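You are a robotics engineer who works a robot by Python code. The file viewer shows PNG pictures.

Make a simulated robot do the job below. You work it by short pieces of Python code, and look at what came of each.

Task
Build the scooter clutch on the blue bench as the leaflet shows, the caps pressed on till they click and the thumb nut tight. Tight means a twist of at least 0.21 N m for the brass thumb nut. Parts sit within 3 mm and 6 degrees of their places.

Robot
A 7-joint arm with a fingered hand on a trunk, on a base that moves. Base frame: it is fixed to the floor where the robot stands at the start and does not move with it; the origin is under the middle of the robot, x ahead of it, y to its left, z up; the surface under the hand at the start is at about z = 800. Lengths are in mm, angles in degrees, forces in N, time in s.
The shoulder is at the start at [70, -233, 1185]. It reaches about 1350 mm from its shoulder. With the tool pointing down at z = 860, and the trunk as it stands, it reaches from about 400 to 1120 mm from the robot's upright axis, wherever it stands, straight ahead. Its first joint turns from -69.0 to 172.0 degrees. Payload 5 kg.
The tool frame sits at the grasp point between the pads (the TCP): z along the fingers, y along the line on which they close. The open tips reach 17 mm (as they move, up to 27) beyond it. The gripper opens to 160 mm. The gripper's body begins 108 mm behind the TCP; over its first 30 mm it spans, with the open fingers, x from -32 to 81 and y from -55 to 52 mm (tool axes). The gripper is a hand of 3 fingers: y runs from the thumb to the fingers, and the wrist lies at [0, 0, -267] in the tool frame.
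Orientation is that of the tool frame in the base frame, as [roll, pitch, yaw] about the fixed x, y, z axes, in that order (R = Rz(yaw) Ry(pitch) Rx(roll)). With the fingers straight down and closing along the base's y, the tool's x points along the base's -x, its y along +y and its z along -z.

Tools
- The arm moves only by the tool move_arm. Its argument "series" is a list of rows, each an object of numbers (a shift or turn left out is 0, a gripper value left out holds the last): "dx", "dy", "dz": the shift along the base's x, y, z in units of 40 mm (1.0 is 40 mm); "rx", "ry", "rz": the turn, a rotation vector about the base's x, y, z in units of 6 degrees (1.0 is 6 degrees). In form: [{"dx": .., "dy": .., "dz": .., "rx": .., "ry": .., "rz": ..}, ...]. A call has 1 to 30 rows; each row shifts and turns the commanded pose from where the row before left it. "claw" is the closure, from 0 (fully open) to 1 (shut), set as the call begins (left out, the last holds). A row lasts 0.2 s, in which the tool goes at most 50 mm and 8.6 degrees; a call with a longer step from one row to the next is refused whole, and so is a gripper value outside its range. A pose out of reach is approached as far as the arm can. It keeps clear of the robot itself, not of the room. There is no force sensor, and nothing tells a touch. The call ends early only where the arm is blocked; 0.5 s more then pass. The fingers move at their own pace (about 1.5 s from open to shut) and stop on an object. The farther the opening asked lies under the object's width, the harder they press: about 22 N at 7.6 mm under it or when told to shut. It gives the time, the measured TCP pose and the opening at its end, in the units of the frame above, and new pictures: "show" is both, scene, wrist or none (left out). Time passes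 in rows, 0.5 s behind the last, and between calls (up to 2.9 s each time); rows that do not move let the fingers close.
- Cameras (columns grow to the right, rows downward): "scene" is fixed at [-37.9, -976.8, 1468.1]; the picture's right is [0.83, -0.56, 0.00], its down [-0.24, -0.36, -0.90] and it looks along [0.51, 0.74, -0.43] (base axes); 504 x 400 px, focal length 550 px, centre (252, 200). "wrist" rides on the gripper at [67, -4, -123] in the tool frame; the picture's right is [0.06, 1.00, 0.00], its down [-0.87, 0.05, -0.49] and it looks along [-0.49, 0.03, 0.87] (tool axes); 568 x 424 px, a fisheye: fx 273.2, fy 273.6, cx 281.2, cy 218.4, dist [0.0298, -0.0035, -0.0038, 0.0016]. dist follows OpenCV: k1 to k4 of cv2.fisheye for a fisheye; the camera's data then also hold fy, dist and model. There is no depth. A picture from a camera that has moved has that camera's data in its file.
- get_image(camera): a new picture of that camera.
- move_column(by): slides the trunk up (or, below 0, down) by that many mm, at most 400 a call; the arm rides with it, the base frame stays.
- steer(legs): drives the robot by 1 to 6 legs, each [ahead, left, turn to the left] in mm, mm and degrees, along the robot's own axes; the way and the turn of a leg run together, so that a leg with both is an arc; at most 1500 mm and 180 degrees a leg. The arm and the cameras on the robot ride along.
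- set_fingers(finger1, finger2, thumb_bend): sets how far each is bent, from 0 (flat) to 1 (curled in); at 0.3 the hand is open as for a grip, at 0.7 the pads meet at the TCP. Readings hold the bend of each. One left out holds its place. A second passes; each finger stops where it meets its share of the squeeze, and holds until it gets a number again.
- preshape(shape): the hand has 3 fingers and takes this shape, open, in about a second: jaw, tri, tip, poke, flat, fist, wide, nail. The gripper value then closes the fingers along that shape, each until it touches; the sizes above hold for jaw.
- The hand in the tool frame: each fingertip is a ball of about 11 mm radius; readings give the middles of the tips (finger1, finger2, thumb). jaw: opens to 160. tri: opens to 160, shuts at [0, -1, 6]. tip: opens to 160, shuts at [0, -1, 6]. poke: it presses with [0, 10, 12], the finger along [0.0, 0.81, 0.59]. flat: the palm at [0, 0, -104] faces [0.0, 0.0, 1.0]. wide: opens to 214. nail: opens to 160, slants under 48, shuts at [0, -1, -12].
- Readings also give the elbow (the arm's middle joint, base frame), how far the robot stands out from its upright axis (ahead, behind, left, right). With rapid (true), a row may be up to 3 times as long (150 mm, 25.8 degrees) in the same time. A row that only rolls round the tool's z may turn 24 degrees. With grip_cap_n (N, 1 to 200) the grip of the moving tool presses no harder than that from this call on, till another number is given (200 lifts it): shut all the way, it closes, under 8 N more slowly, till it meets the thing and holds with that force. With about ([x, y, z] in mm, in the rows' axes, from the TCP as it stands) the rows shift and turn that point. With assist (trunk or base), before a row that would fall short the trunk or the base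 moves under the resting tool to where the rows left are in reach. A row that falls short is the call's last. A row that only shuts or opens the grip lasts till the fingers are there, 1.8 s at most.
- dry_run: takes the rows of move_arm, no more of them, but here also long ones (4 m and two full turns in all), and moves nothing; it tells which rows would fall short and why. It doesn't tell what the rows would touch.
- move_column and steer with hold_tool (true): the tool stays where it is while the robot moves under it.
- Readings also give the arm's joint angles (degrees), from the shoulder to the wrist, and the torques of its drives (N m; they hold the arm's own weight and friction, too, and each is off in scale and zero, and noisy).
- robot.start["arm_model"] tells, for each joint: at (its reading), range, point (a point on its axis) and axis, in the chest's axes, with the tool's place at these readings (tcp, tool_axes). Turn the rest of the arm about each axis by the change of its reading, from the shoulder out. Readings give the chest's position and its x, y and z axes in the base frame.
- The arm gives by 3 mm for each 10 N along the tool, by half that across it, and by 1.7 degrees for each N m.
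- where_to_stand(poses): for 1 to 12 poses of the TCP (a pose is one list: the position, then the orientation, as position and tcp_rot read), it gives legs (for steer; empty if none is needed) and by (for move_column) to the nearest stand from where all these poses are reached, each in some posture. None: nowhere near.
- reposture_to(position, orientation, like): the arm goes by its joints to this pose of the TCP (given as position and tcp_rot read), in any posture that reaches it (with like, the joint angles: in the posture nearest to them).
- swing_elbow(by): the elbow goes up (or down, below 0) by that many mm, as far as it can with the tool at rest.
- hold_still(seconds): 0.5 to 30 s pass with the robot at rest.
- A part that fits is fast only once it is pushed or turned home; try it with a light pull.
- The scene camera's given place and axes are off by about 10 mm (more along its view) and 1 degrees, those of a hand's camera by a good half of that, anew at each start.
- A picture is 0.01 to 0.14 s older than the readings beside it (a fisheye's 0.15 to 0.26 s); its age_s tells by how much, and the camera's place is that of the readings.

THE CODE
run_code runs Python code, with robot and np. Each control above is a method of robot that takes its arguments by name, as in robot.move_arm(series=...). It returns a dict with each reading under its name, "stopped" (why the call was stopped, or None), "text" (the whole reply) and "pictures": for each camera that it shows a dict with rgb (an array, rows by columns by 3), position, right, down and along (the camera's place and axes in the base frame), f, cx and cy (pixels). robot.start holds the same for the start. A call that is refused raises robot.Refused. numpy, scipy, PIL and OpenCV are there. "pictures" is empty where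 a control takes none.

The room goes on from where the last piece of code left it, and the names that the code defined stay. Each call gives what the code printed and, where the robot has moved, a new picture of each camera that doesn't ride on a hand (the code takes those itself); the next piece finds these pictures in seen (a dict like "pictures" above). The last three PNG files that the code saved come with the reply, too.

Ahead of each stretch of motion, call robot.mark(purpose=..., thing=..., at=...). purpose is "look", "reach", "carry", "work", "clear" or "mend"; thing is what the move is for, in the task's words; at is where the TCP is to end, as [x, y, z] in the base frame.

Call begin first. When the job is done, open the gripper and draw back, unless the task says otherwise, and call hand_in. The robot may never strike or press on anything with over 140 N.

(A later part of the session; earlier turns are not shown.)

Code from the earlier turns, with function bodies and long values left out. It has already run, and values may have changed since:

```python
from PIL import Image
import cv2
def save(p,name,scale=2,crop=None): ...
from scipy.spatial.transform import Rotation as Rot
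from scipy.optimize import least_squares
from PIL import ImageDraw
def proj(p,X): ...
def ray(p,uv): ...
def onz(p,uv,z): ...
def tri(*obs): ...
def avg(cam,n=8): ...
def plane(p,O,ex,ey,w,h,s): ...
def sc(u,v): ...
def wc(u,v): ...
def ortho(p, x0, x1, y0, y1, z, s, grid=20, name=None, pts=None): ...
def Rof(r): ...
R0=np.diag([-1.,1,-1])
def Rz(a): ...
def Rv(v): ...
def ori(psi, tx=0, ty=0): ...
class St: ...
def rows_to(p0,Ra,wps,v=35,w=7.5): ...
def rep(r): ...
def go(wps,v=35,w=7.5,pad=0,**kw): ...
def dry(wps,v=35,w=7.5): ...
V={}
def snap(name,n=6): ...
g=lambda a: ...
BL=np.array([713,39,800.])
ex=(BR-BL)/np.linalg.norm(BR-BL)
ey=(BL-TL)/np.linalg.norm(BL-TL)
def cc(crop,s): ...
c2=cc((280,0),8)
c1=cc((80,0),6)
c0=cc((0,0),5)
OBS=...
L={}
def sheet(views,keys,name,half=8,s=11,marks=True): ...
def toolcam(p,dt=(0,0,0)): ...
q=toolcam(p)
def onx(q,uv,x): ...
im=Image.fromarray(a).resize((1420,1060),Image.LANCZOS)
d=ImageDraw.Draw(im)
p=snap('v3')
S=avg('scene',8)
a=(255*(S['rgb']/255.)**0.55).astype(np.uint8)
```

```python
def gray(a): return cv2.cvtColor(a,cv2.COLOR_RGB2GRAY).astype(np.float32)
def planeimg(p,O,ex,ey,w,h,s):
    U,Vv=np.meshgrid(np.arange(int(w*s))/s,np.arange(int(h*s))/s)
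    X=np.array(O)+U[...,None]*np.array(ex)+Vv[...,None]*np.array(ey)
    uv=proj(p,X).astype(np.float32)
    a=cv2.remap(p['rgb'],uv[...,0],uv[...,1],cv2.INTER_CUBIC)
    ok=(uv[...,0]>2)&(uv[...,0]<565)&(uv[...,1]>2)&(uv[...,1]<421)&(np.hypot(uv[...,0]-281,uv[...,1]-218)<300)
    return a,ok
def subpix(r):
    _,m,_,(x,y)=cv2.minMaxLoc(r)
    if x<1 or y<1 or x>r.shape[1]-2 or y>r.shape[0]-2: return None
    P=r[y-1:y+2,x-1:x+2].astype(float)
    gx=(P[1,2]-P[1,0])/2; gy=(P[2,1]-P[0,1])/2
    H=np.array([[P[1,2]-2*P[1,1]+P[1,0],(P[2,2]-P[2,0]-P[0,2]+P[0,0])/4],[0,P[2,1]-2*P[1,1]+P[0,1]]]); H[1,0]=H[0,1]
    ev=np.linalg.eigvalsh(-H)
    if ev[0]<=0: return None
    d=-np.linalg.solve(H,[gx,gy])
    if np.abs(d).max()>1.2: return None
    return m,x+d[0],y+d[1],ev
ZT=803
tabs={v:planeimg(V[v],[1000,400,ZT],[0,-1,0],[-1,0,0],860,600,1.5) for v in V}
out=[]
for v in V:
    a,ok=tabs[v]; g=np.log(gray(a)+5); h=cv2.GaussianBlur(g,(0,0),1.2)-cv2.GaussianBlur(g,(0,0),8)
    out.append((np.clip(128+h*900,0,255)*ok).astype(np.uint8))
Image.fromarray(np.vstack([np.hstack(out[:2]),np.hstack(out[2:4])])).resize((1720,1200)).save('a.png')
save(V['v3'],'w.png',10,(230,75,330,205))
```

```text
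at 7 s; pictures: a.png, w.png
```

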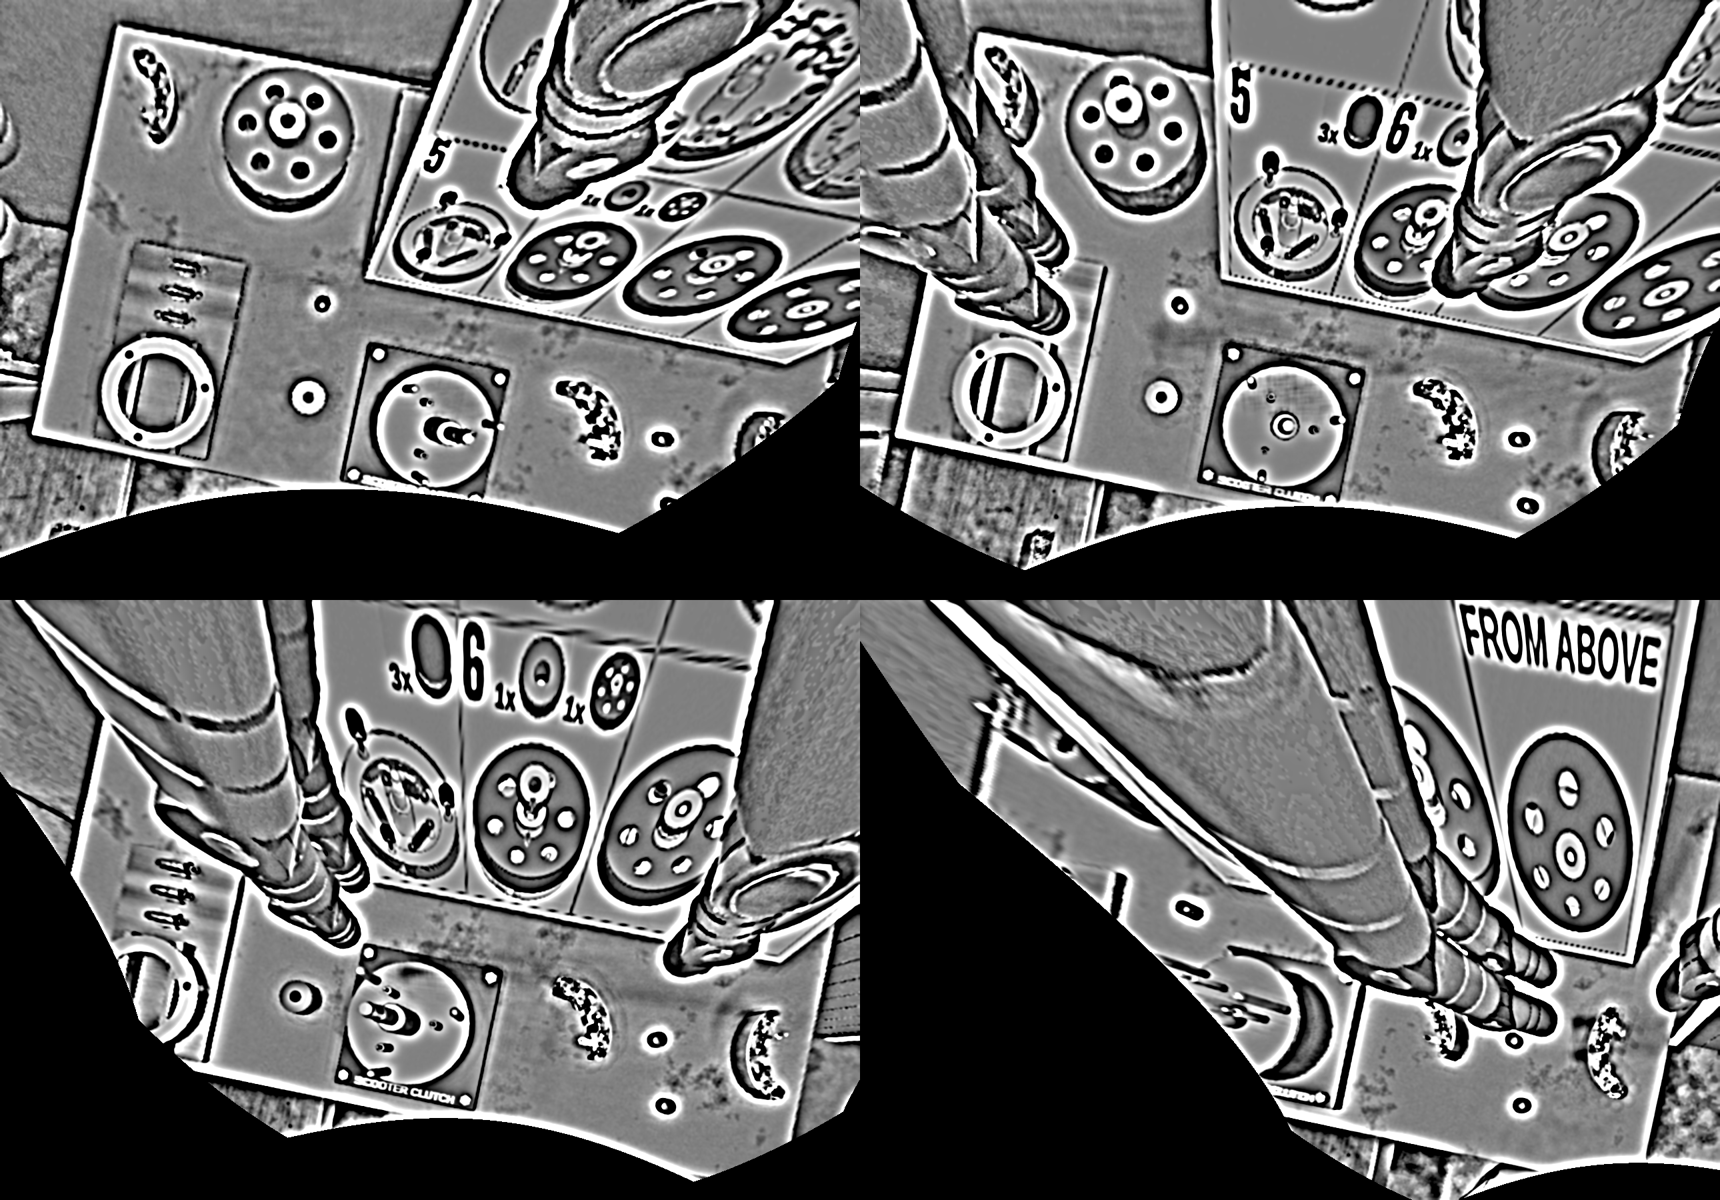

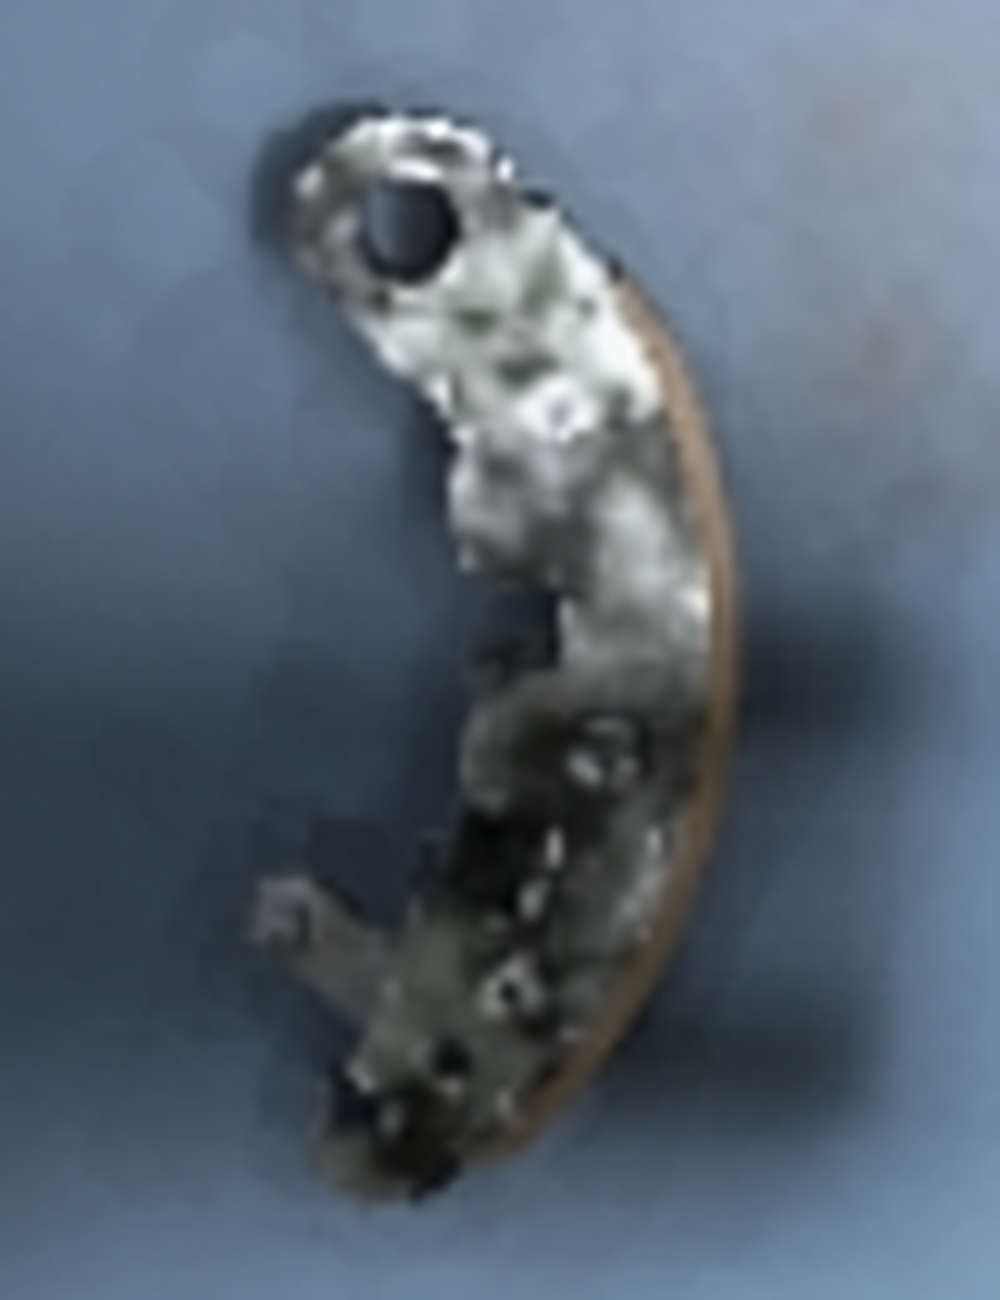

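```python
class M: pass
m=M(); m.zt=803.; m.mount=np.zeros(6); m.d={}; m.leaf=np.zeros(3); m.pairs={}; m.L={k:np.array(v,float) for k,v in L.items()}
nL=np.cross(ex,ey); nL/=np.linalg.norm(nL); eyL=np.cross(nL,ex)
def leafframe(lf):
    Rr=Rv(lf[0]*ex+lf[1]*eyL); return BL+lf[2]*nL, Rr@ex, Rr@eyL, Rr@nL
def camof(v,mount=None,d=None):
    p=V[v]; mount=m.mount if mount is None else mount; d=m.d.get(v,np.zeros(6)) if d is None else d
    C=np.stack([p['right'],p['down'],p['along']],1); U,_,Wt=np.linalg.svd(C); C=U@Wt
    Rt=p['cR']; C=Rv(d[3:])@Rv(Rt@mount[3:])@C
    q=dict(p); q['position']=p['position']+Rt@mount[:3]+d[:3]; q['right'],q['down'],q['along']=C.T
    return q
def rays(p,uv):
    uv=np.asarray(uv,float).reshape(-1,2)
    a=(uv[:,0]-p['cx'])/p['f']; b=(uv[:,1]-p['cy'])/p['fy']; td=np.hypot(a,b)+1e-12; th=td.copy(); k=p['dist']
    for i in range(8): th=td/(1+k[0]*th**2+k[1]*th**4+k[2]*th**6+k[3]*th**8)
    return (np.sin(th)*a/td)[:,None]*p['right']+(np.sin(th)*b/td)[:,None]*p['down']+np.cos(th)[:,None]*p['along']
def onplane(p,uv,O,n):
    d=rays(p,uv); return p['position']+d*(((O-p['position'])@n)/(d@n))[:,None]
TPOLY=np.array([[566,368],[972,283],[820,-460],[415,-372]],float)
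def prep(v,kind):
    q=camof(v); s=1.5
    if kind=='t':
        O=np.array([1000,400,m.zt]); e1=np.array([0,-1.,0]); e2=np.array([-1.,0,0]); a,ok=planeimg(q,O,e1,e2,860,600,s)
        f=cv2.GaussianBlur(a.astype(np.float32),(0,0),1.0)
        mk=((f[...,2]>f[...,0]*1.04+3)&(f[...,2]>=f[...,1])&(f[...,2]>48)&ok).astype(np.uint8)
        pm=np.zeros_like(mk); cv2.fillPoly(pm,[np.stack([(400-TPOLY[:,1])*s,(1000-TPOLY[:,0])*s],1).astype(np.int32)],1)
        mk=cv2.morphologyEx(mk,cv2.MORPH_CLOSE,np.ones((3,3)))*pm
        mk=cv2.morphologyEx(mk,cv2.MORPH_OPEN,np.ones((11,11))); mk=cv2.erode(mk,np.ones((11,11)))
        g=np.log((a[...,0]+3.)/1)*0-np.log(a[...,2]+5.).astype(np.float32)
    else:
        O,e1,e2,n=leafframe(m.leaf); O=O-e2*290; a,ok=planeimg(q,O,e1,e2,420,286,s)
        g=gray(a)/255; dark=(cv2.GaussianBlur(gray(a),(0,0),1)<42).astype(np.uint8); dark=cv2.morphologyEx(dark,cv2.MORPH_OPEN,np.ones((15,15)))
        mk=cv2.erode((ok&(cv2.dilate(dark,np.ones((15,15)))==0)).astype(np.uint8),np.ones((5,5)))
    g=g.astype(np.float32); w=mk.astype(np.float32)
    nb=lambda sg: cv2.GaussianBlur(g*w,(0,0),sg)/(cv2.GaussianBlur(w,(0,0),sg)+1e-6)
    h=(nb(1.5)-nb(6))*w
    return dict(h=h.astype(np.float32),mk=mk,O=O,e1=e1,e2=e2,s=s,q=q)
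def match(A,B,kind,R=18,srch=9,thr=0.7):
    both=cv2.blur((A['mk']&B['mk']).astype(np.float32),(2*R+1,2*R+1))>0.97
    both[:R+srch+1]=0; both[-R-srch-1:]=0; both[:,:R+srch+1]=0; both[:,-R-srch-1:]=0
    if not both.any(): return np.zeros((0,4))
    pts=cv2.goodFeaturesToTrack(A['h'],45,0.04,20,mask=both.astype(np.uint8),blockSize=21)
    out=[]
    for x,y in ([] if pts is None else pts.reshape(-1,2).astype(int)):
        T=A['h'][y-R:y+R+1,x-R:x+R+1]; I=B['h'][y-R-srch:y+R+srch+1,x-R-srch:x+R+srch+1]
        r=subpix(cv2.matchTemplate(I,T,cv2.TM_CCOEFF_NORMED))
        if r is None or r[0]<thr or r[3][0]<0.15*r[3][1]: continue
        Xa=A['O']+(x*A['e1']+y*A['e2'])/A['s']; Xb=B['O']+((x+r[1]-srch)*B['e1']+(y+r[2]-srch)*B['e2'])/B['s']
        out.append(np.r_[proj(A['q'],Xa),proj(B['q'],Xb)])
    return np.array(out).reshape(-1,4)
def rematch(new,refs,**kw):
    for kind in 'tl':
        P={v:prep(v,kind) for v in set(new)|set(refs)}
        for a in new:
            for b in refs:
                if a==b or (b in new and new.index(b)<new.index(a)): continue
                m.pairs.pop((b,a,kind),None)
                r=match(P[a],P[b],kind,thr=0.7 if kind=='t' else 0.85,**kw)
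                m.pairs[(a,b,kind)]=r
    print({k:len(v) for k,v in m.pairs.items() if len(v) and k[0] in new})
def ba(views,free=None,glob=True,sp=0.8,sr=0.1,verbose=True):
    free=list(views) if free is None else free
    keys=[k for k in m.L if sum(k in OBS.get(v,{}) for v in views)>=2] if glob else []
    x0=np.concatenate([m.d.get(v,np.zeros(6)) for v in free]+([m.mount,[m.zt],m.leaf]+[m.L[k] for k in keys] if glob else []))
    def un(x):
        D={v:x[6*i:6*i+6] for i,v in enumerate(free)}; o=6*len(free)
        if not glob: return D,m.mount,m.zt,m.leaf,m.L
        LL=dict(m.L); LL.update({k:x[o+10+3*i:o+13+3*i] for i,k in enumerate(keys)})
        return D,x[o:o+6],x[o+6],x[o+7:o+10],LL
    def f(x,info=False):
        D,mt,zt,lf,LL=un(x); C={v:camof(v,mt,D.get(v)) for v in views}; res=[]; inf={}
        O,_,_,n=leafframe(lf)
        for (a,b,kind),r in m.pairs.items():
            if len(r)==0 or a not in C or b not in C or (not glob and a not in D and b not in D): continue
            Op,nn=(np.array([0,0,zt]),np.array([0,0,1.])) if kind=='t' else (O,n)
            Xa=onplane(C[a],r[:,:2],Op,nn); Xb=onplane(C[b],r[:,2:],Op,nn)
            e=np.concatenate([proj(C[b],Xa)-r[:,2:],proj(C[a],Xb)-r[:,:2]]).ravel(); res.append(e/0.5); inf[(a,b,kind)]=round(float(np.median(np.abs(e))),2)
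        for v in views:
            if not glob and v not in D: continue
            ks=[k for k in OBS.get(v,{}) if k in LL and (not glob or k in keys)]
            if ks:
                e=proj(C[v],np.array([LL[k] for k in ks]))-np.array([OBS[v][k] for k in ks]); res.append(e.ravel()/0.3); inf[v]=dict(zip(ks,e.round(1).tolist()))
        if info: return inf
        res=np.concatenate(res) if res else np.zeros(0); res=np.sign(res)*np.sqrt(np.log1p(res**2/1.5)*1.5)
        pr=[np.r_[D[v][:3]/sp,D[v][3:]/sr] for v in free]
        if glob:
            pr.append(np.r_[mt[:3]/4,mt[3:]/0.6])
            for grp in (['b1','b2','b3','b4'],['P1','P2','P3'],['Q1','Q2','Q3']):
                z=np.array([LL[k][2] for k in grp]); pr.append((z-z.mean())/0.1)
        return np.concatenate([res]+pr)
    r=least_squares(f,x0,x_scale=1.0,max_nfev=40)
    D,mt,zt,lf,LL=un(r.x); m.d.update(D); m.mount=mt; m.zt=zt; m.leaf=lf; m.L=LL
    try: sd=np.sqrt(np.diag(np.linalg.inv(r.jac.T@r.jac)))
    except: sd=r.x*0
    for i,v in enumerate(free): print(v,'d',D[v].round(2),'sd',sd[6*i:6*i+6].round(2))
    if glob: o=6*len(free); print('mount',mt.round(2),sd[o:o+6].round(2),'zt',round(zt,2),sd[o+6].round(2),'leaf',lf.round(2))
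    if verbose: print(f(r.x,True))
for k in OBS['v1']: OBS['v1'][k]=OBS['v1'][k]+np.array([-0.28,0.34])
OBS['v1']['Q1']+=np.array([-0.4,-0.5]); del OBS['v1']['Q2']; del OBS['v0']['Q2']; del OBS['v0']['Q1']; m.L.pop('Q2'); 
OBS['v0']['S']+=np.array([0,-0.8])
m.L['Q2']=L['Q2'].astype(float)
vs=['v0','v1','v2','v3']
import time; t=time.time()
rematch(vs,vs,srch=16); ba(vs,verbose=False); rematch(vs,vs); ba(vs); print(time.time()-t)
print({k:v.round(1) for k,v in m.L.items()})
```

```text
{('v0', 'v1', 't'): 31, ('v0', 'v2', 't'): 18, ('v0', 'v3', 't'): 10, ('v1', 'v2', 't'): 25, ('v1', 'v3', 't'): 10, ('v2', 'v3', 't'): 14, ('v0', 'v1', 'l'): 27, ('v0', 'v2', 'l'): 28, ('v0', 'v3', 'l'): 8, ('v1', 'v2', 'l'): 21, ('v1', 'v3', 'l'): 8, ('v2', 'v3', 'l'): 1}
v0 d [-0.48  0.28  0.04 -0.05  0.    0.05] sd [0.64 0.63 0.53 0.06 0.06 0.05]
v1 d [ 0.36 -0.33  0.02 -0.03 -0.04 -0.08] sd [0.49 0.47 0.42 0.06 0.06 0.05]
v2 d [ 0.31  0.02 -0.85 -0.04  0.04 -0.05] sd [0.59 0.59 0.43 0.06 0.06 0.05]
v3 d [-0.2   0.04  0.86  0.15 -0.01  0.07] sd [0.74 0.72 0.5  0.07 0.08 0.06]
mount [ 0.18  1.36 -1.7  -0.6  -0.17  0.31] [3.22 3.24 0.89 0.06 0.09 0.15] zt 803.39 0.64 leaf [-1.52  0.45  1.68]
{('v0', 'v1', 't'): 29, ('v0', 'v2', 't'): 21, ('v0', 'v3', 't'): 12, ('v1', 'v2', 't'): 25, ('v1', 'v3', 't'): 15, ('v2', 'v3', 't'): 14, ('v0', 'v1', 'l'): 27, ('v0', 'v2', 'l'): 31, ('v0', 'v3', 'l'): 7, ('v1', 'v2', 'l'): 20, ('v1', 'v3', 'l'): 8, ('v2', 'v3', 'l'): 1}
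v0 d [-0.46  0.27 -0.07 -0.08  0.03  0.04] sd [0.64 0.62 0.53 0.06 0.06 0.05]
v1 d [ 0.35 -0.3   0.07 -0.05 -0.02 -0.08] sd [0.49 0.47 0.41 0.05 0.06 0.05]
v2 d [ 0.32  0.04 -0.73 -0.05  0.05 -0.05] sd [0.59 0.58 0.43 0.06 0.06 0.05]
v3 d [-0.21 -0.    0.8   0.21 -0.06  0.08] sd [0.74 0.72 0.48 0.06 0.07 0.05]
mount [ 0.29  1.37 -1.46 -0.61 -0.18  0.29] [3.21 3.23 0.87 0.06 0.08 0.15] zt 803.52 0.63 leaf [-1.56  0.43  1.36]
{('v0', 'v1', 't'): 0.1, ('v0', 'v2', 't'): 0.1, ('v0', 'v3', 't'): 0.06, ('v1', 'v2', 't'): 0.1, ('v1', 'v3', 't'): 0.07, ('v2', 'v3', 't'): 0.06, ('v0', 'v1', 'l'): 0.04, ('v0', 'v2', 'l'): 0.04, ('v0', 'v3', 'l'): 0.06, ('v1', 'v2', 'l'): 0.03, ('v1', 'v3', 'l'): 0.03, ('v2', 'v3', 'l'): 0.04, 'v0': {'b1': [-0.1, -0.1], 'b2': [0.1, -0.0], 'b3': [-0.0, 0.1], 'b4': [-0.2, 0.0], 'P2': [0.0, 0.0], 'P3': [-0.1, -0.2], 'P1': [-0.0, 0.1], 'S': [0.0, -0.4]}, 'v1': {'b1': [0.1, 0.2], 'b2': [-0.1, 0.1], 'b3': [0.1, -0.2], 'b4': [0.3, -0.3], 'P2': [-0.1, 0.5], 'P3': [0.5, 0.3], 'P1': [-0.0, -0.1], 'Q3': [0.2, 0.0], 'Q1': [-0.2, -0.0], 'S': [0.0, 0.1]}, 'v2': {'b1': [-0.1, -0.1], 'b2': [0.1, -0.0], 'b3': [-0.0, 0.1], 'b4': [-0.0, 0.2], 'P2': [0.1, -0.5], 'P3': [-0.1, -0.0], 'P1': [0.1, 0.0], 'Q3': [-0.2, -0.0], 'Q1': [0.2, 0.0], 'S': [-0.0, 0.0]}}
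30.15896773338318
{'b1': array([503.7, -63. , 815. ]), 'b2': array([528.4,  54.2, 815. ]), 'b3': array([620.3, -87.9, 815. ]), 'b4': array([645.2,  29.2, 815. ]), 'P2': array([532.5,   2.3, 861.3]), 'P3': array([579.4, -62.5, 861.3]), 'P1': array([611.8,  10.5, 861.3]), 'Q3': array([571.4, -43.4, 855.5]), 'Q1': array([599.1,  -6.2, 855.5]), 'S': array([574.5, -16.8, 900. ]), 'Q2': array([552.8,  -4.3, 855.5])}
at 7 s; pictures: none, as the robot has not moved
```

```python
NOM=np.array([67,-4,-123.])
Cs=[]
for v in V:
    p=V[v]; Cs.append(p['R'].T@np.stack([p['right'],p['down'],p['along']],1))
U,_,Wt=np.linalg.svd(np.mean(Cs,0)); C_T=U@Wt
def tcam(p,mount=None):
    mount=m.mount if mount is None else mount
    q=dict(p); q['position']=NOM+mount[:3]; q['right'],q['down'],q['along']=(Rv(mount[3:])@C_T).T; return q
from scipy.ndimage import map_coordinates
def edgepts(p,c,r0,angs,span=8):
    g=gray(p['rgb']); out=[]
    for a in np.radians(angs):
        t=np.arange(r0-span,r0+span,0.1); xs=c[0]+t*np.cos(a); ys=c[1]+t*np.sin(a)
        pr=map_coordinates(g,[ys,xs],order=3); d=np.gradient(pr); i=np.argmax(d); out.append([xs[i],ys[i]])
    return np.array(out)
E=[]
for v,i,c,r0,angs in [('v2',2,(124,203),18,range(-110,5,8)),('v2',0,(442,195),16,range(-220,-70,8)),('v2',1,(427,240),15,range(-210,-80,8)),('v3',2,(200,207),19,range(-110,40,8)),('v3',0,(352,187),18,range(-230,-70,8)),('v3',1,(344,237),16,range(-220,-70,8))]:
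    E.append((v,i,edgepts(V[v],c,r0,angs,6)))
def fres(x):
    mt=np.r_[x[:3],m.mount[3:]]; res=[]
    for v,i,e in E:
        q=tcam(V[v],mt); d=rays(q,e); w=V[v]['tips'][i]-q['position']
        res.append((np.linalg.norm(np.cross(d,w),axis=1)-(x[3] if i==2 else x[4]))/0.5/3)
    return np.concatenate(res+[x[:3]/4])
r=least_squares(fres,[0,0,0,11,11],loss='soft_l1'); print(r.x.round(2),np.sqrt(np.diag(np.linalg.inv(r.jac.T@r.jac))).round(2),np.std(r.fun)*1.5)
ims=[]
for v in('v2','v3'):
    q=tcam(V[v],np.r_[r.x[:3],m.mount[3:]]); im=Image.fromarray(V[v]['rgb']).resize((568*4,424*4),Image.LANCZOS); d=ImageDraw.Draw(im)
    for i,t in enumerate(V[v]['tips']):
        dv=t-q['position']; dv/=np.linalg.norm(dv); e1=np.cross(dv,[1,0,0]); e1/=np.linalg.norm(e1); e2=np.cross(dv,e1)
        d.line([tuple((proj(q,t+(r.x[3] if i==2 else r.x[4])*(np.cos(a)*e1+np.sin(a)*e2))+.5)*4) for a in np.linspace(0,2*np.pi,40)],fill=(255,0,0))
    for vv,i,e in E:
        if vv==v:
            for u in (e+.5)*4: d.ellipse([u[0]-1,u[1]-1,u[0]+1,u[1]+1],fill=(0,255,0))
    ims.append(np.array(im.crop((350,620,1950,1100))))
Image.fromarray(np.vstack(ims)).save('a.png')
```

```text
[-0.34 -2.    1.12  9.96  8.7 ] [0.44 0.55 0.9  0.52 0.42] 1.587582607663933
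at 7 s; pictures: a.png
```

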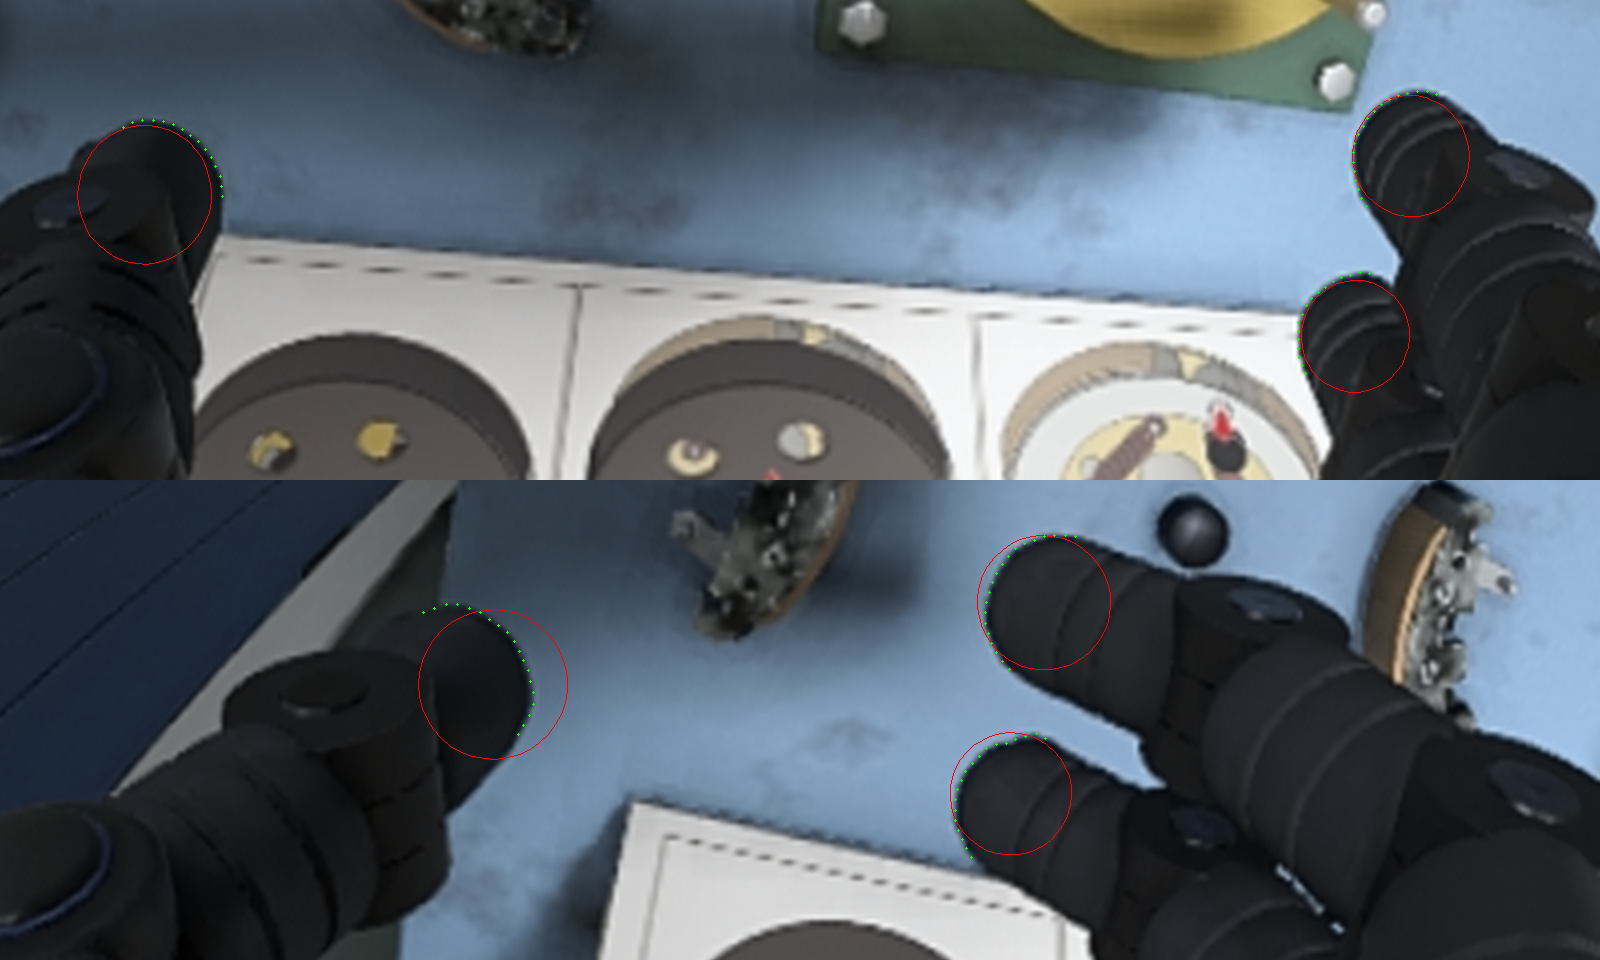

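```python
r=robot.hold_still(seconds=0.5); rep(r); print(r['bend'])
old=V['v3']; p=snap('v3b')
print(p['position'],old['position'])
a=np.vstack([old['rgb'][150:330,40:520],p['rgb'][150:330,40:520]]); a=(255*(a/255.)**0.5).astype(np.uint8); save({'rgb':a},'a.png',3)
```

```text
t 7.3 pos [ 560.3 -342.   896.3] err [0.3 3.  1.3] roterr [-0.2  0.1  0.1] gap 43.4 stop None
   j [126.3, 58.0, -125.1, 132.2, -75.7, 11.0, 69.7] tq [39.45, -27.49, 13.99, -7.45, -0.3, -0.74, 0.14] tips [[14.9, 30.5, 5.3], [-14.6, 30.4, 6.0], [-0.9, -34.1, 5.5]]
[0.6, 0.6, 0.59]
v3b cam in tool [  66.02   -5.61 -121.77] [-0.4919  0.0299  0.8702] [6.240e-02 9.981e-01 9.000e-04]
[ 494.5 -347.3 1018.2] [ 494.9 -346.9 1018.1]
at 7 s; pictures: scene, a.png
```

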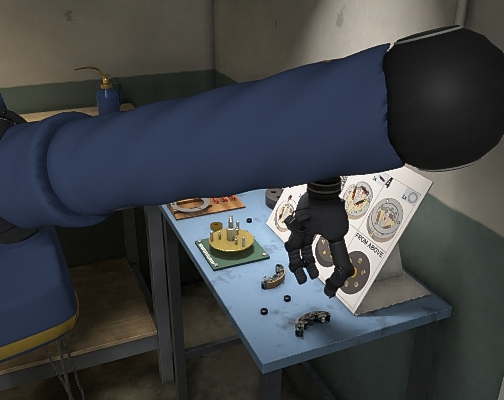

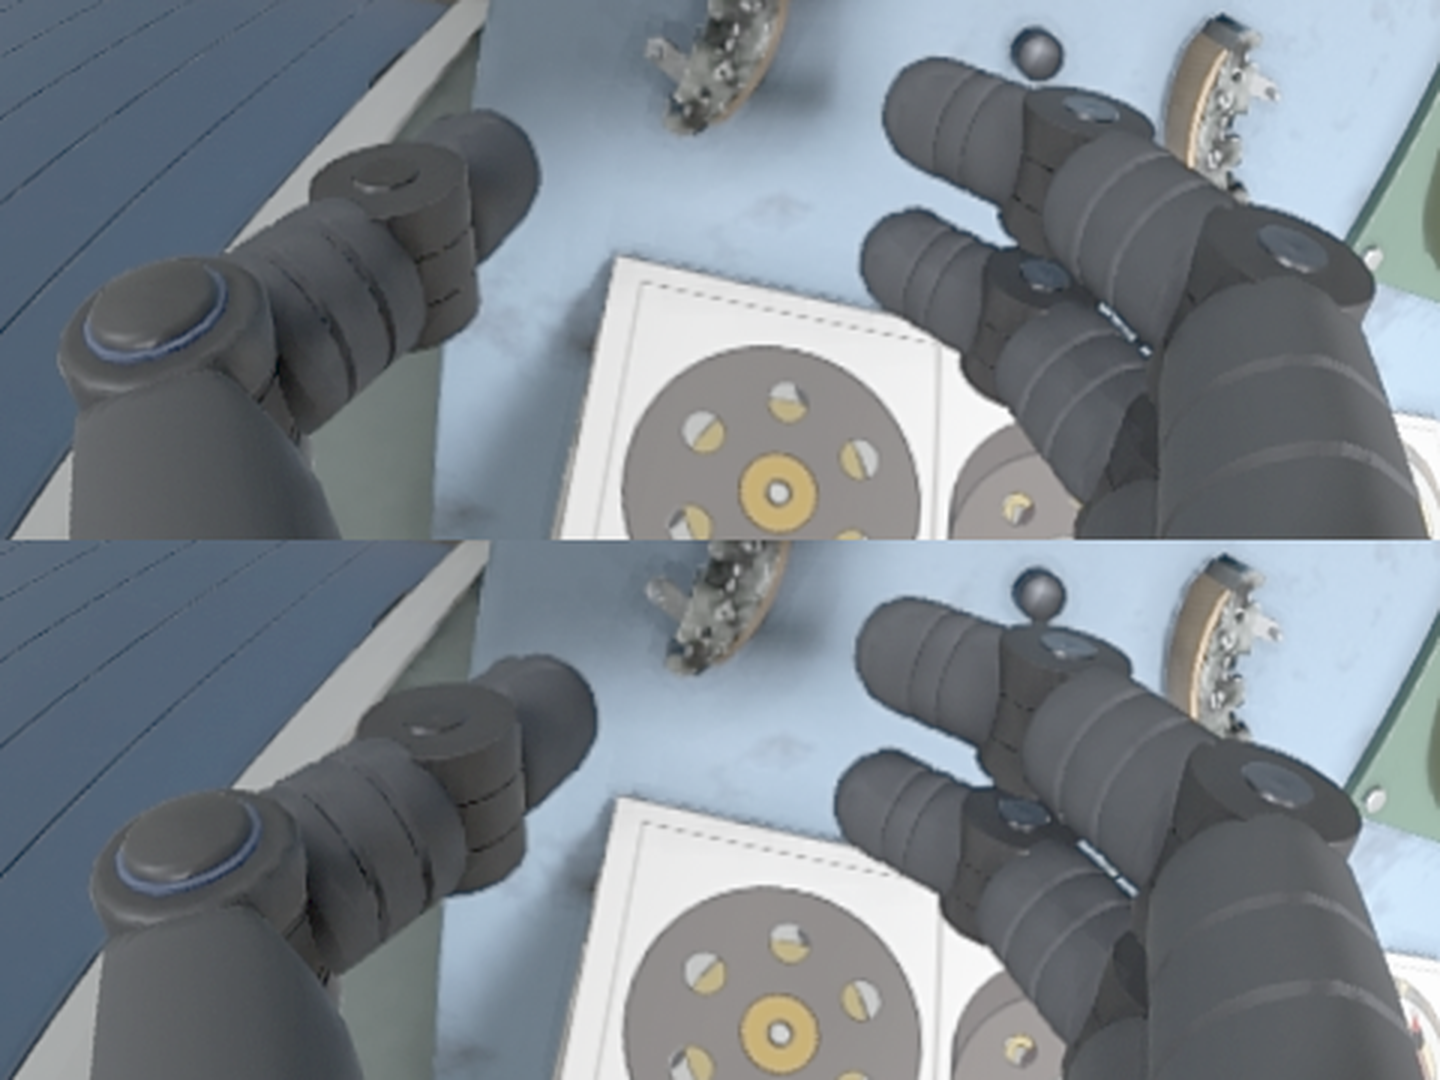

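```python
E=E[:3]
for v,i,c,r0,angs in [('v3b',2,(219,208),19,range(-110,40,8)),('v3b',0,(343,187),18,range(-230,-70,8)),('v3b',1,(335,237),16,range(-220,-70,8))]:
    E.append((v,i,edgepts(V[v],c,r0,angs,6)))
r=least_squares(fres,[0,0,0,11,11],loss='soft_l1'); print(r.x.round(2),np.sqrt(np.diag(np.linalg.inv(r.jac.T@r.jac))).round(2),np.std(r.fun)*1.5)
FT=r.x.copy()
ims=[]
for v in('v2','v3b'):
    q=tcam(V[v],np.r_[r.x[:3],m.mount[3:]]); im=Image.fromarray(V[v]['rgb']).resize((568*4,424*4),Image.LANCZOS); d=ImageDraw.Draw(im)
    for i,t in enumerate(V[v]['tips']):
        dv=t-q['position']; dv/=np.linalg.norm(dv); e1=np.cross(dv,[1,0,0]); e1/=np.linalg.norm(e1); e2=np.cross(dv,e1)
        d.line([tuple((proj(q,t+(r.x[3] if i==2 else r.x[4])*(np.cos(a)*e1+np.sin(a)*e2))+.5)*4) for a in np.linspace(0,2*np.pi,40)],fill=(255,0,0))
    ims.append(np.array(im.crop((350,620,1950,1100))))
Image.fromarray(np.vstack(ims)).save('a.png')
```

```text
[-0.34 -1.85  3.2  11.69 10.07] [0.4  0.46 0.92 0.43 0.43] 0.5095487442342832
at 7 s; pictures: a.png
```

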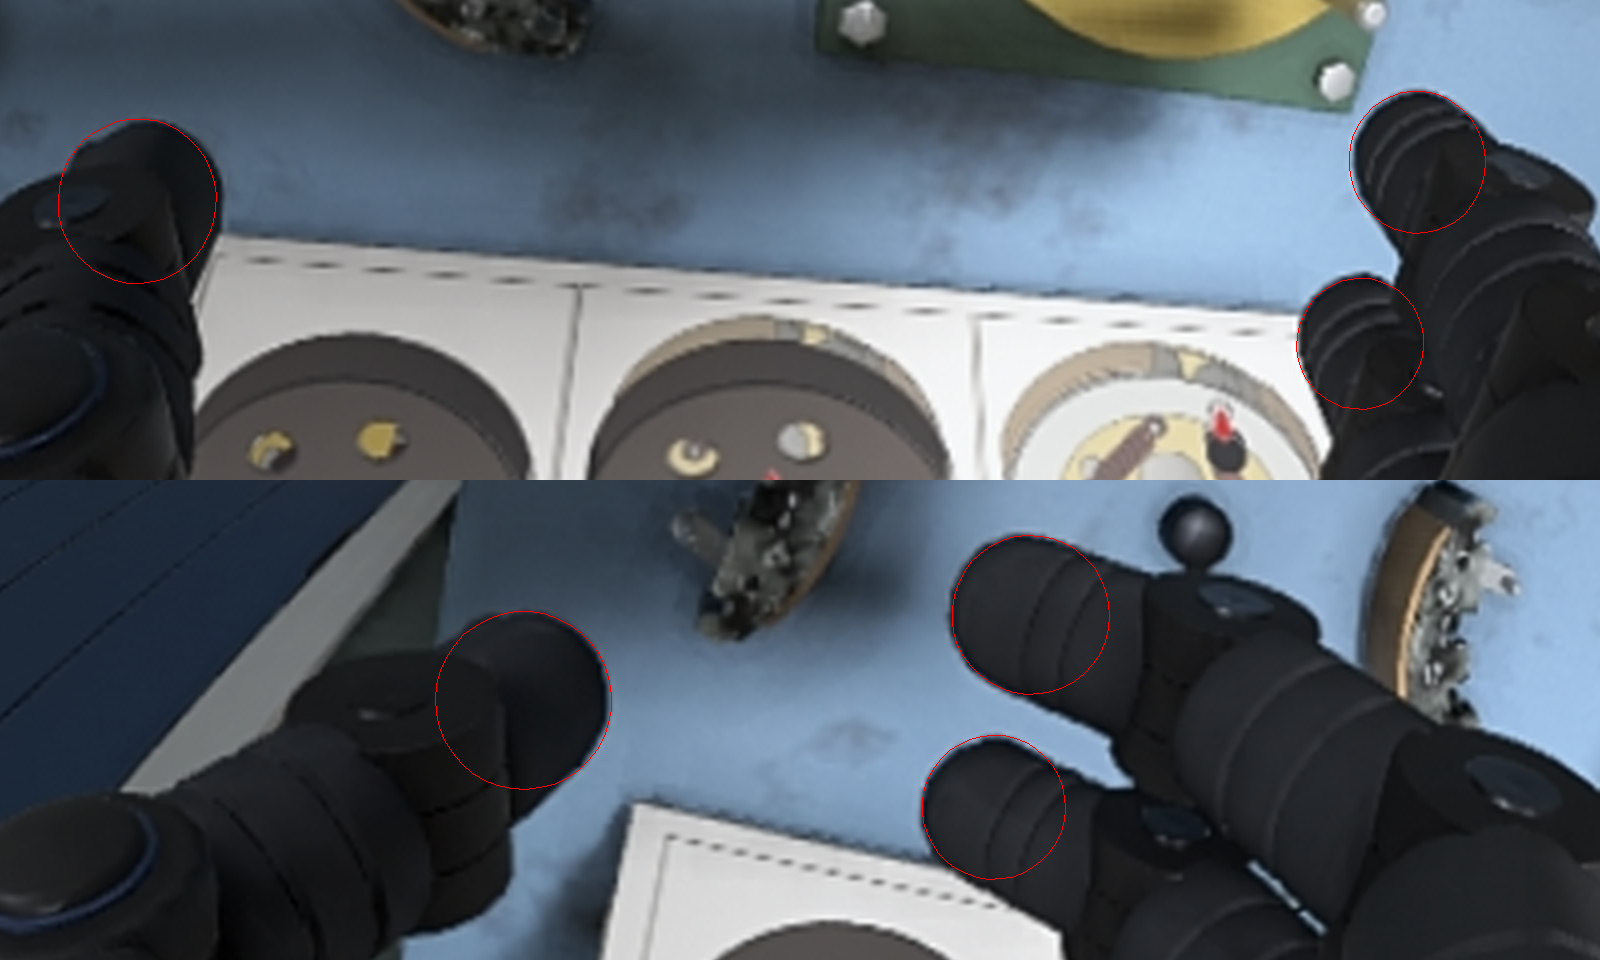

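```python
m.prior=np.array([-0.34,-1.85,3.0]); m.psd=np.array([0.7,0.7,1.0])
m.groups=[['b1','b2','b3','b4'],['P1','P2','P3'],['Q1','Q2','Q3']]
def ba(views,free=None,glob=True,sp=0.8,sr=0.1,verbose=True,nfev=15):
    free=list(views) if free is None else free
    keys=[k for k in m.L if sum(k in OBS.get(v,{}) for v in views)>=2] if glob else []
    x0=np.concatenate([m.d.get(v,np.zeros(6)) for v in free]+([m.mount,[m.zt],m.leaf]+[m.L[k] for k in keys] if glob else []))
    def un(x):
        D={v:x[6*i:6*i+6] for i,v in enumerate(free)}; o=6*len(free)
        if not glob: return D,m.mount,m.zt,m.leaf,m.L
        LL=dict(m.L); LL.update({k:x[o+10+3*i:o+13+3*i] for i,k in enumerate(keys)})
        return D,x[o:o+6],x[o+6],x[o+7:o+10],LL
    def f(x,info=False):
        D,mt,zt,lf,LL=un(x); C={v:camof(v,mt,D.get(v)) for v in views}; res=[]; inf={}
        O,_,_,n=leafframe(lf)
        for (a,b,kind),r in m.pairs.items():
            if len(r)==0 or a not in C or b not in C or (not glob and a not in D and b not in D): continue
            Op,nn=(np.array([0,0,zt]),np.array([0,0,1.])) if kind=='t' else (O,n)
            Xa=onplane(C[a],r[:,:2],Op,nn); Xb=onplane(C[b],r[:,2:],Op,nn)
            e=np.concatenate([proj(C[b],Xa)-r[:,2:],proj(C[a],Xb)-r[:,:2]]).ravel(); res.append(e/0.35); inf[a+'-'+b+kind]=(len(r),round(float(np.median(np.abs(e))),2))
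        for v in views:
            if not glob and v not in D: continue
            ks=[k for k in OBS.get(v,{}) if k in LL and (not glob or k in keys)]
            if ks:
                e=proj(C[v],np.array([LL[k] for k in ks]))-np.array([OBS[v][k] for k in ks]); res.append(e.ravel()/0.3); inf[v]=dict(zip(ks,e.round(1).tolist()))
        if info: return inf
        res=np.concatenate(res) if res else np.zeros(0); res=np.sign(res)*np.sqrt(np.log1p(res**2/1.5)*1.5)
        pr=[np.r_[D[v][:3]/sp,D[v][3:]/sr] for v in free]
        if glob:
            pr.append(np.r_[(mt[:3]-m.prior)/m.psd,mt[3:]/0.6])
            for grp in m.groups:
                z=np.array([LL[k][2] for k in grp if k in keys])
                if len(z)>1: pr.append((z-z.mean())/0.1)
        return np.concatenate([res]+pr)
    x=x0.copy()
    def jac(x):
        f0=f(x); J=np.empty((len(f0),len(x)))
        for i in range(len(x)):
            y=x.copy(); y[i]+=1e-4; J[:,i]=(f(y)-f0)/1e-4
        return f0,J
    for it in range(nfev):
        f0,J=jac(x); H=J.T@J+1e-6*np.eye(len(x)); dx=-np.linalg.solve(H,J.T@f0); a=1.0
        while a>0.01 and (f(x+a*dx)**2).sum()>(f0**2).sum(): a/=2
        x=x+a*dx
        if np.abs(a*dx).max()<0.01: break
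    D,mt,zt,lf,LL=un(x); m.d.update(D); m.mount=mt; m.zt=zt; m.leaf=lf; m.L=LL
    sd=np.sqrt(np.diag(np.linalg.inv(H)))
    for i,v in enumerate(free): print(v,'d',D[v].round(2),'sd',sd[6*i:6*i+6].round(2),'| tcp-cmd',(tcpof(v)[0]-V[v]['cp']).round(2),np.degrees(Rot.from_matrix(tcpof(v)[1]@V[v]['cR'].T).as_rotvec()).round(2))
    if glob: o=6*len(free); print('mount',mt.round(2),sd[o:o+6].round(2),'zt',round(zt,2),sd[o+6].round(2),'leaf',lf.round(2))
    if verbose: print(f(x,True))
def tcpof(v):
    q=camof(v); C=np.stack([q['right'],q['down'],q['along']],1); R=C@(Rv(m.mount[3:])@C_T).T
    return q['position']-R@(NOM+m.mount[:3]),R
t=time.time()
rematch(['v3b'],['v0','v1','v2'])
vs=['v0','v1','v2','v3b']
sh=m.prior-m.mount[:3]; m.mount[:3]=m.prior; dW=R0@sh; m.zt+=dW[2]; m.L={k:v+dW for k,v in m.L.items()}; m.leaf[2]+=dW@nL
ba(vs,verbose=False); print(time.time()-t); print({k:v.round(1) for k,v in m.L.items()})
ortho(camof('v3b'),490,600,-375,-305,m.zt+18,10,10,'a.png')
ortho(camof('v2'),510,640,-85,45,m.zt+31,9,10,'b.png')
ortho(camof('v1'),510,640,-85,45,m.zt+31,9,10,'c.png')
```

```text
{('v3b', 'v0', 't'): 12, ('v3b', 'v1', 't'): 14, ('v3b', 'v2', 't'): 15, ('v3b', 'v0', 'l'): 6, ('v3b', 'v1', 'l'): 8, ('v3b', 'v2', 'l'): 1}
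v0 d [-0.46  0.5  -0.07 -0.04  0.02  0.06] sd [0.63 0.61 0.5  0.05 0.06 0.05] | tcp-cmd [ 0.98  0.33 -1.3 ] [-0.05  0.03  0.02]
v1 d [ 0.2  -0.42  0.12  0.01 -0.03 -0.06] sd [0.46 0.45 0.41 0.05 0.06 0.05] | tcp-cmd [ 0.11  1.89 -1.07] [0.14 0.09 0.03]
v2 d [ 0.59 -0.22 -0.71  0.01  0.03 -0.04] sd [0.43 0.42 0.42 0.05 0.06 0.05] | tcp-cmd [ 2.49 -0.27 -1.07] [ 0.25 -0.05  0.11]
v3b d [-0.31  0.15  0.66  0.05 -0.02  0.03] sd [0.72 0.7  0.47 0.06 0.06 0.05] | tcp-cmd [1.23 1.68 0.88] [-0.13 -0.02  0.09]
mount [-0.36 -1.77  3.   -0.49 -0.19  0.35] [0.69 0.69 1.   0.06 0.07 0.14] zt 798.61 1.25 leaf [-1.54  0.47  5.18]
7.36015248298645
{'b1': array([504.1, -66.6, 810.1]), 'b2': array([529. ,  50.8, 810.1]), 'b3': array([620.9, -91.7, 810.1]), 'b4': array([645.9,  25.7, 810.1]), 'P2': array([533. ,  -1.1, 856.4]), 'P3': array([579.9, -66.1, 856.4]), 'P1': array([612.4,   7. , 856.4]), 'Q3': array([571.9, -46.9, 850.6]), 'Q1': array([599.7,  -9.7, 850.6]), 'S': array([575. , -20.2, 895.2]), 'Q2': array([553.4,  -7.5, 851. ])}
at 7 s; pictures: a.png, b.png, c.png
```

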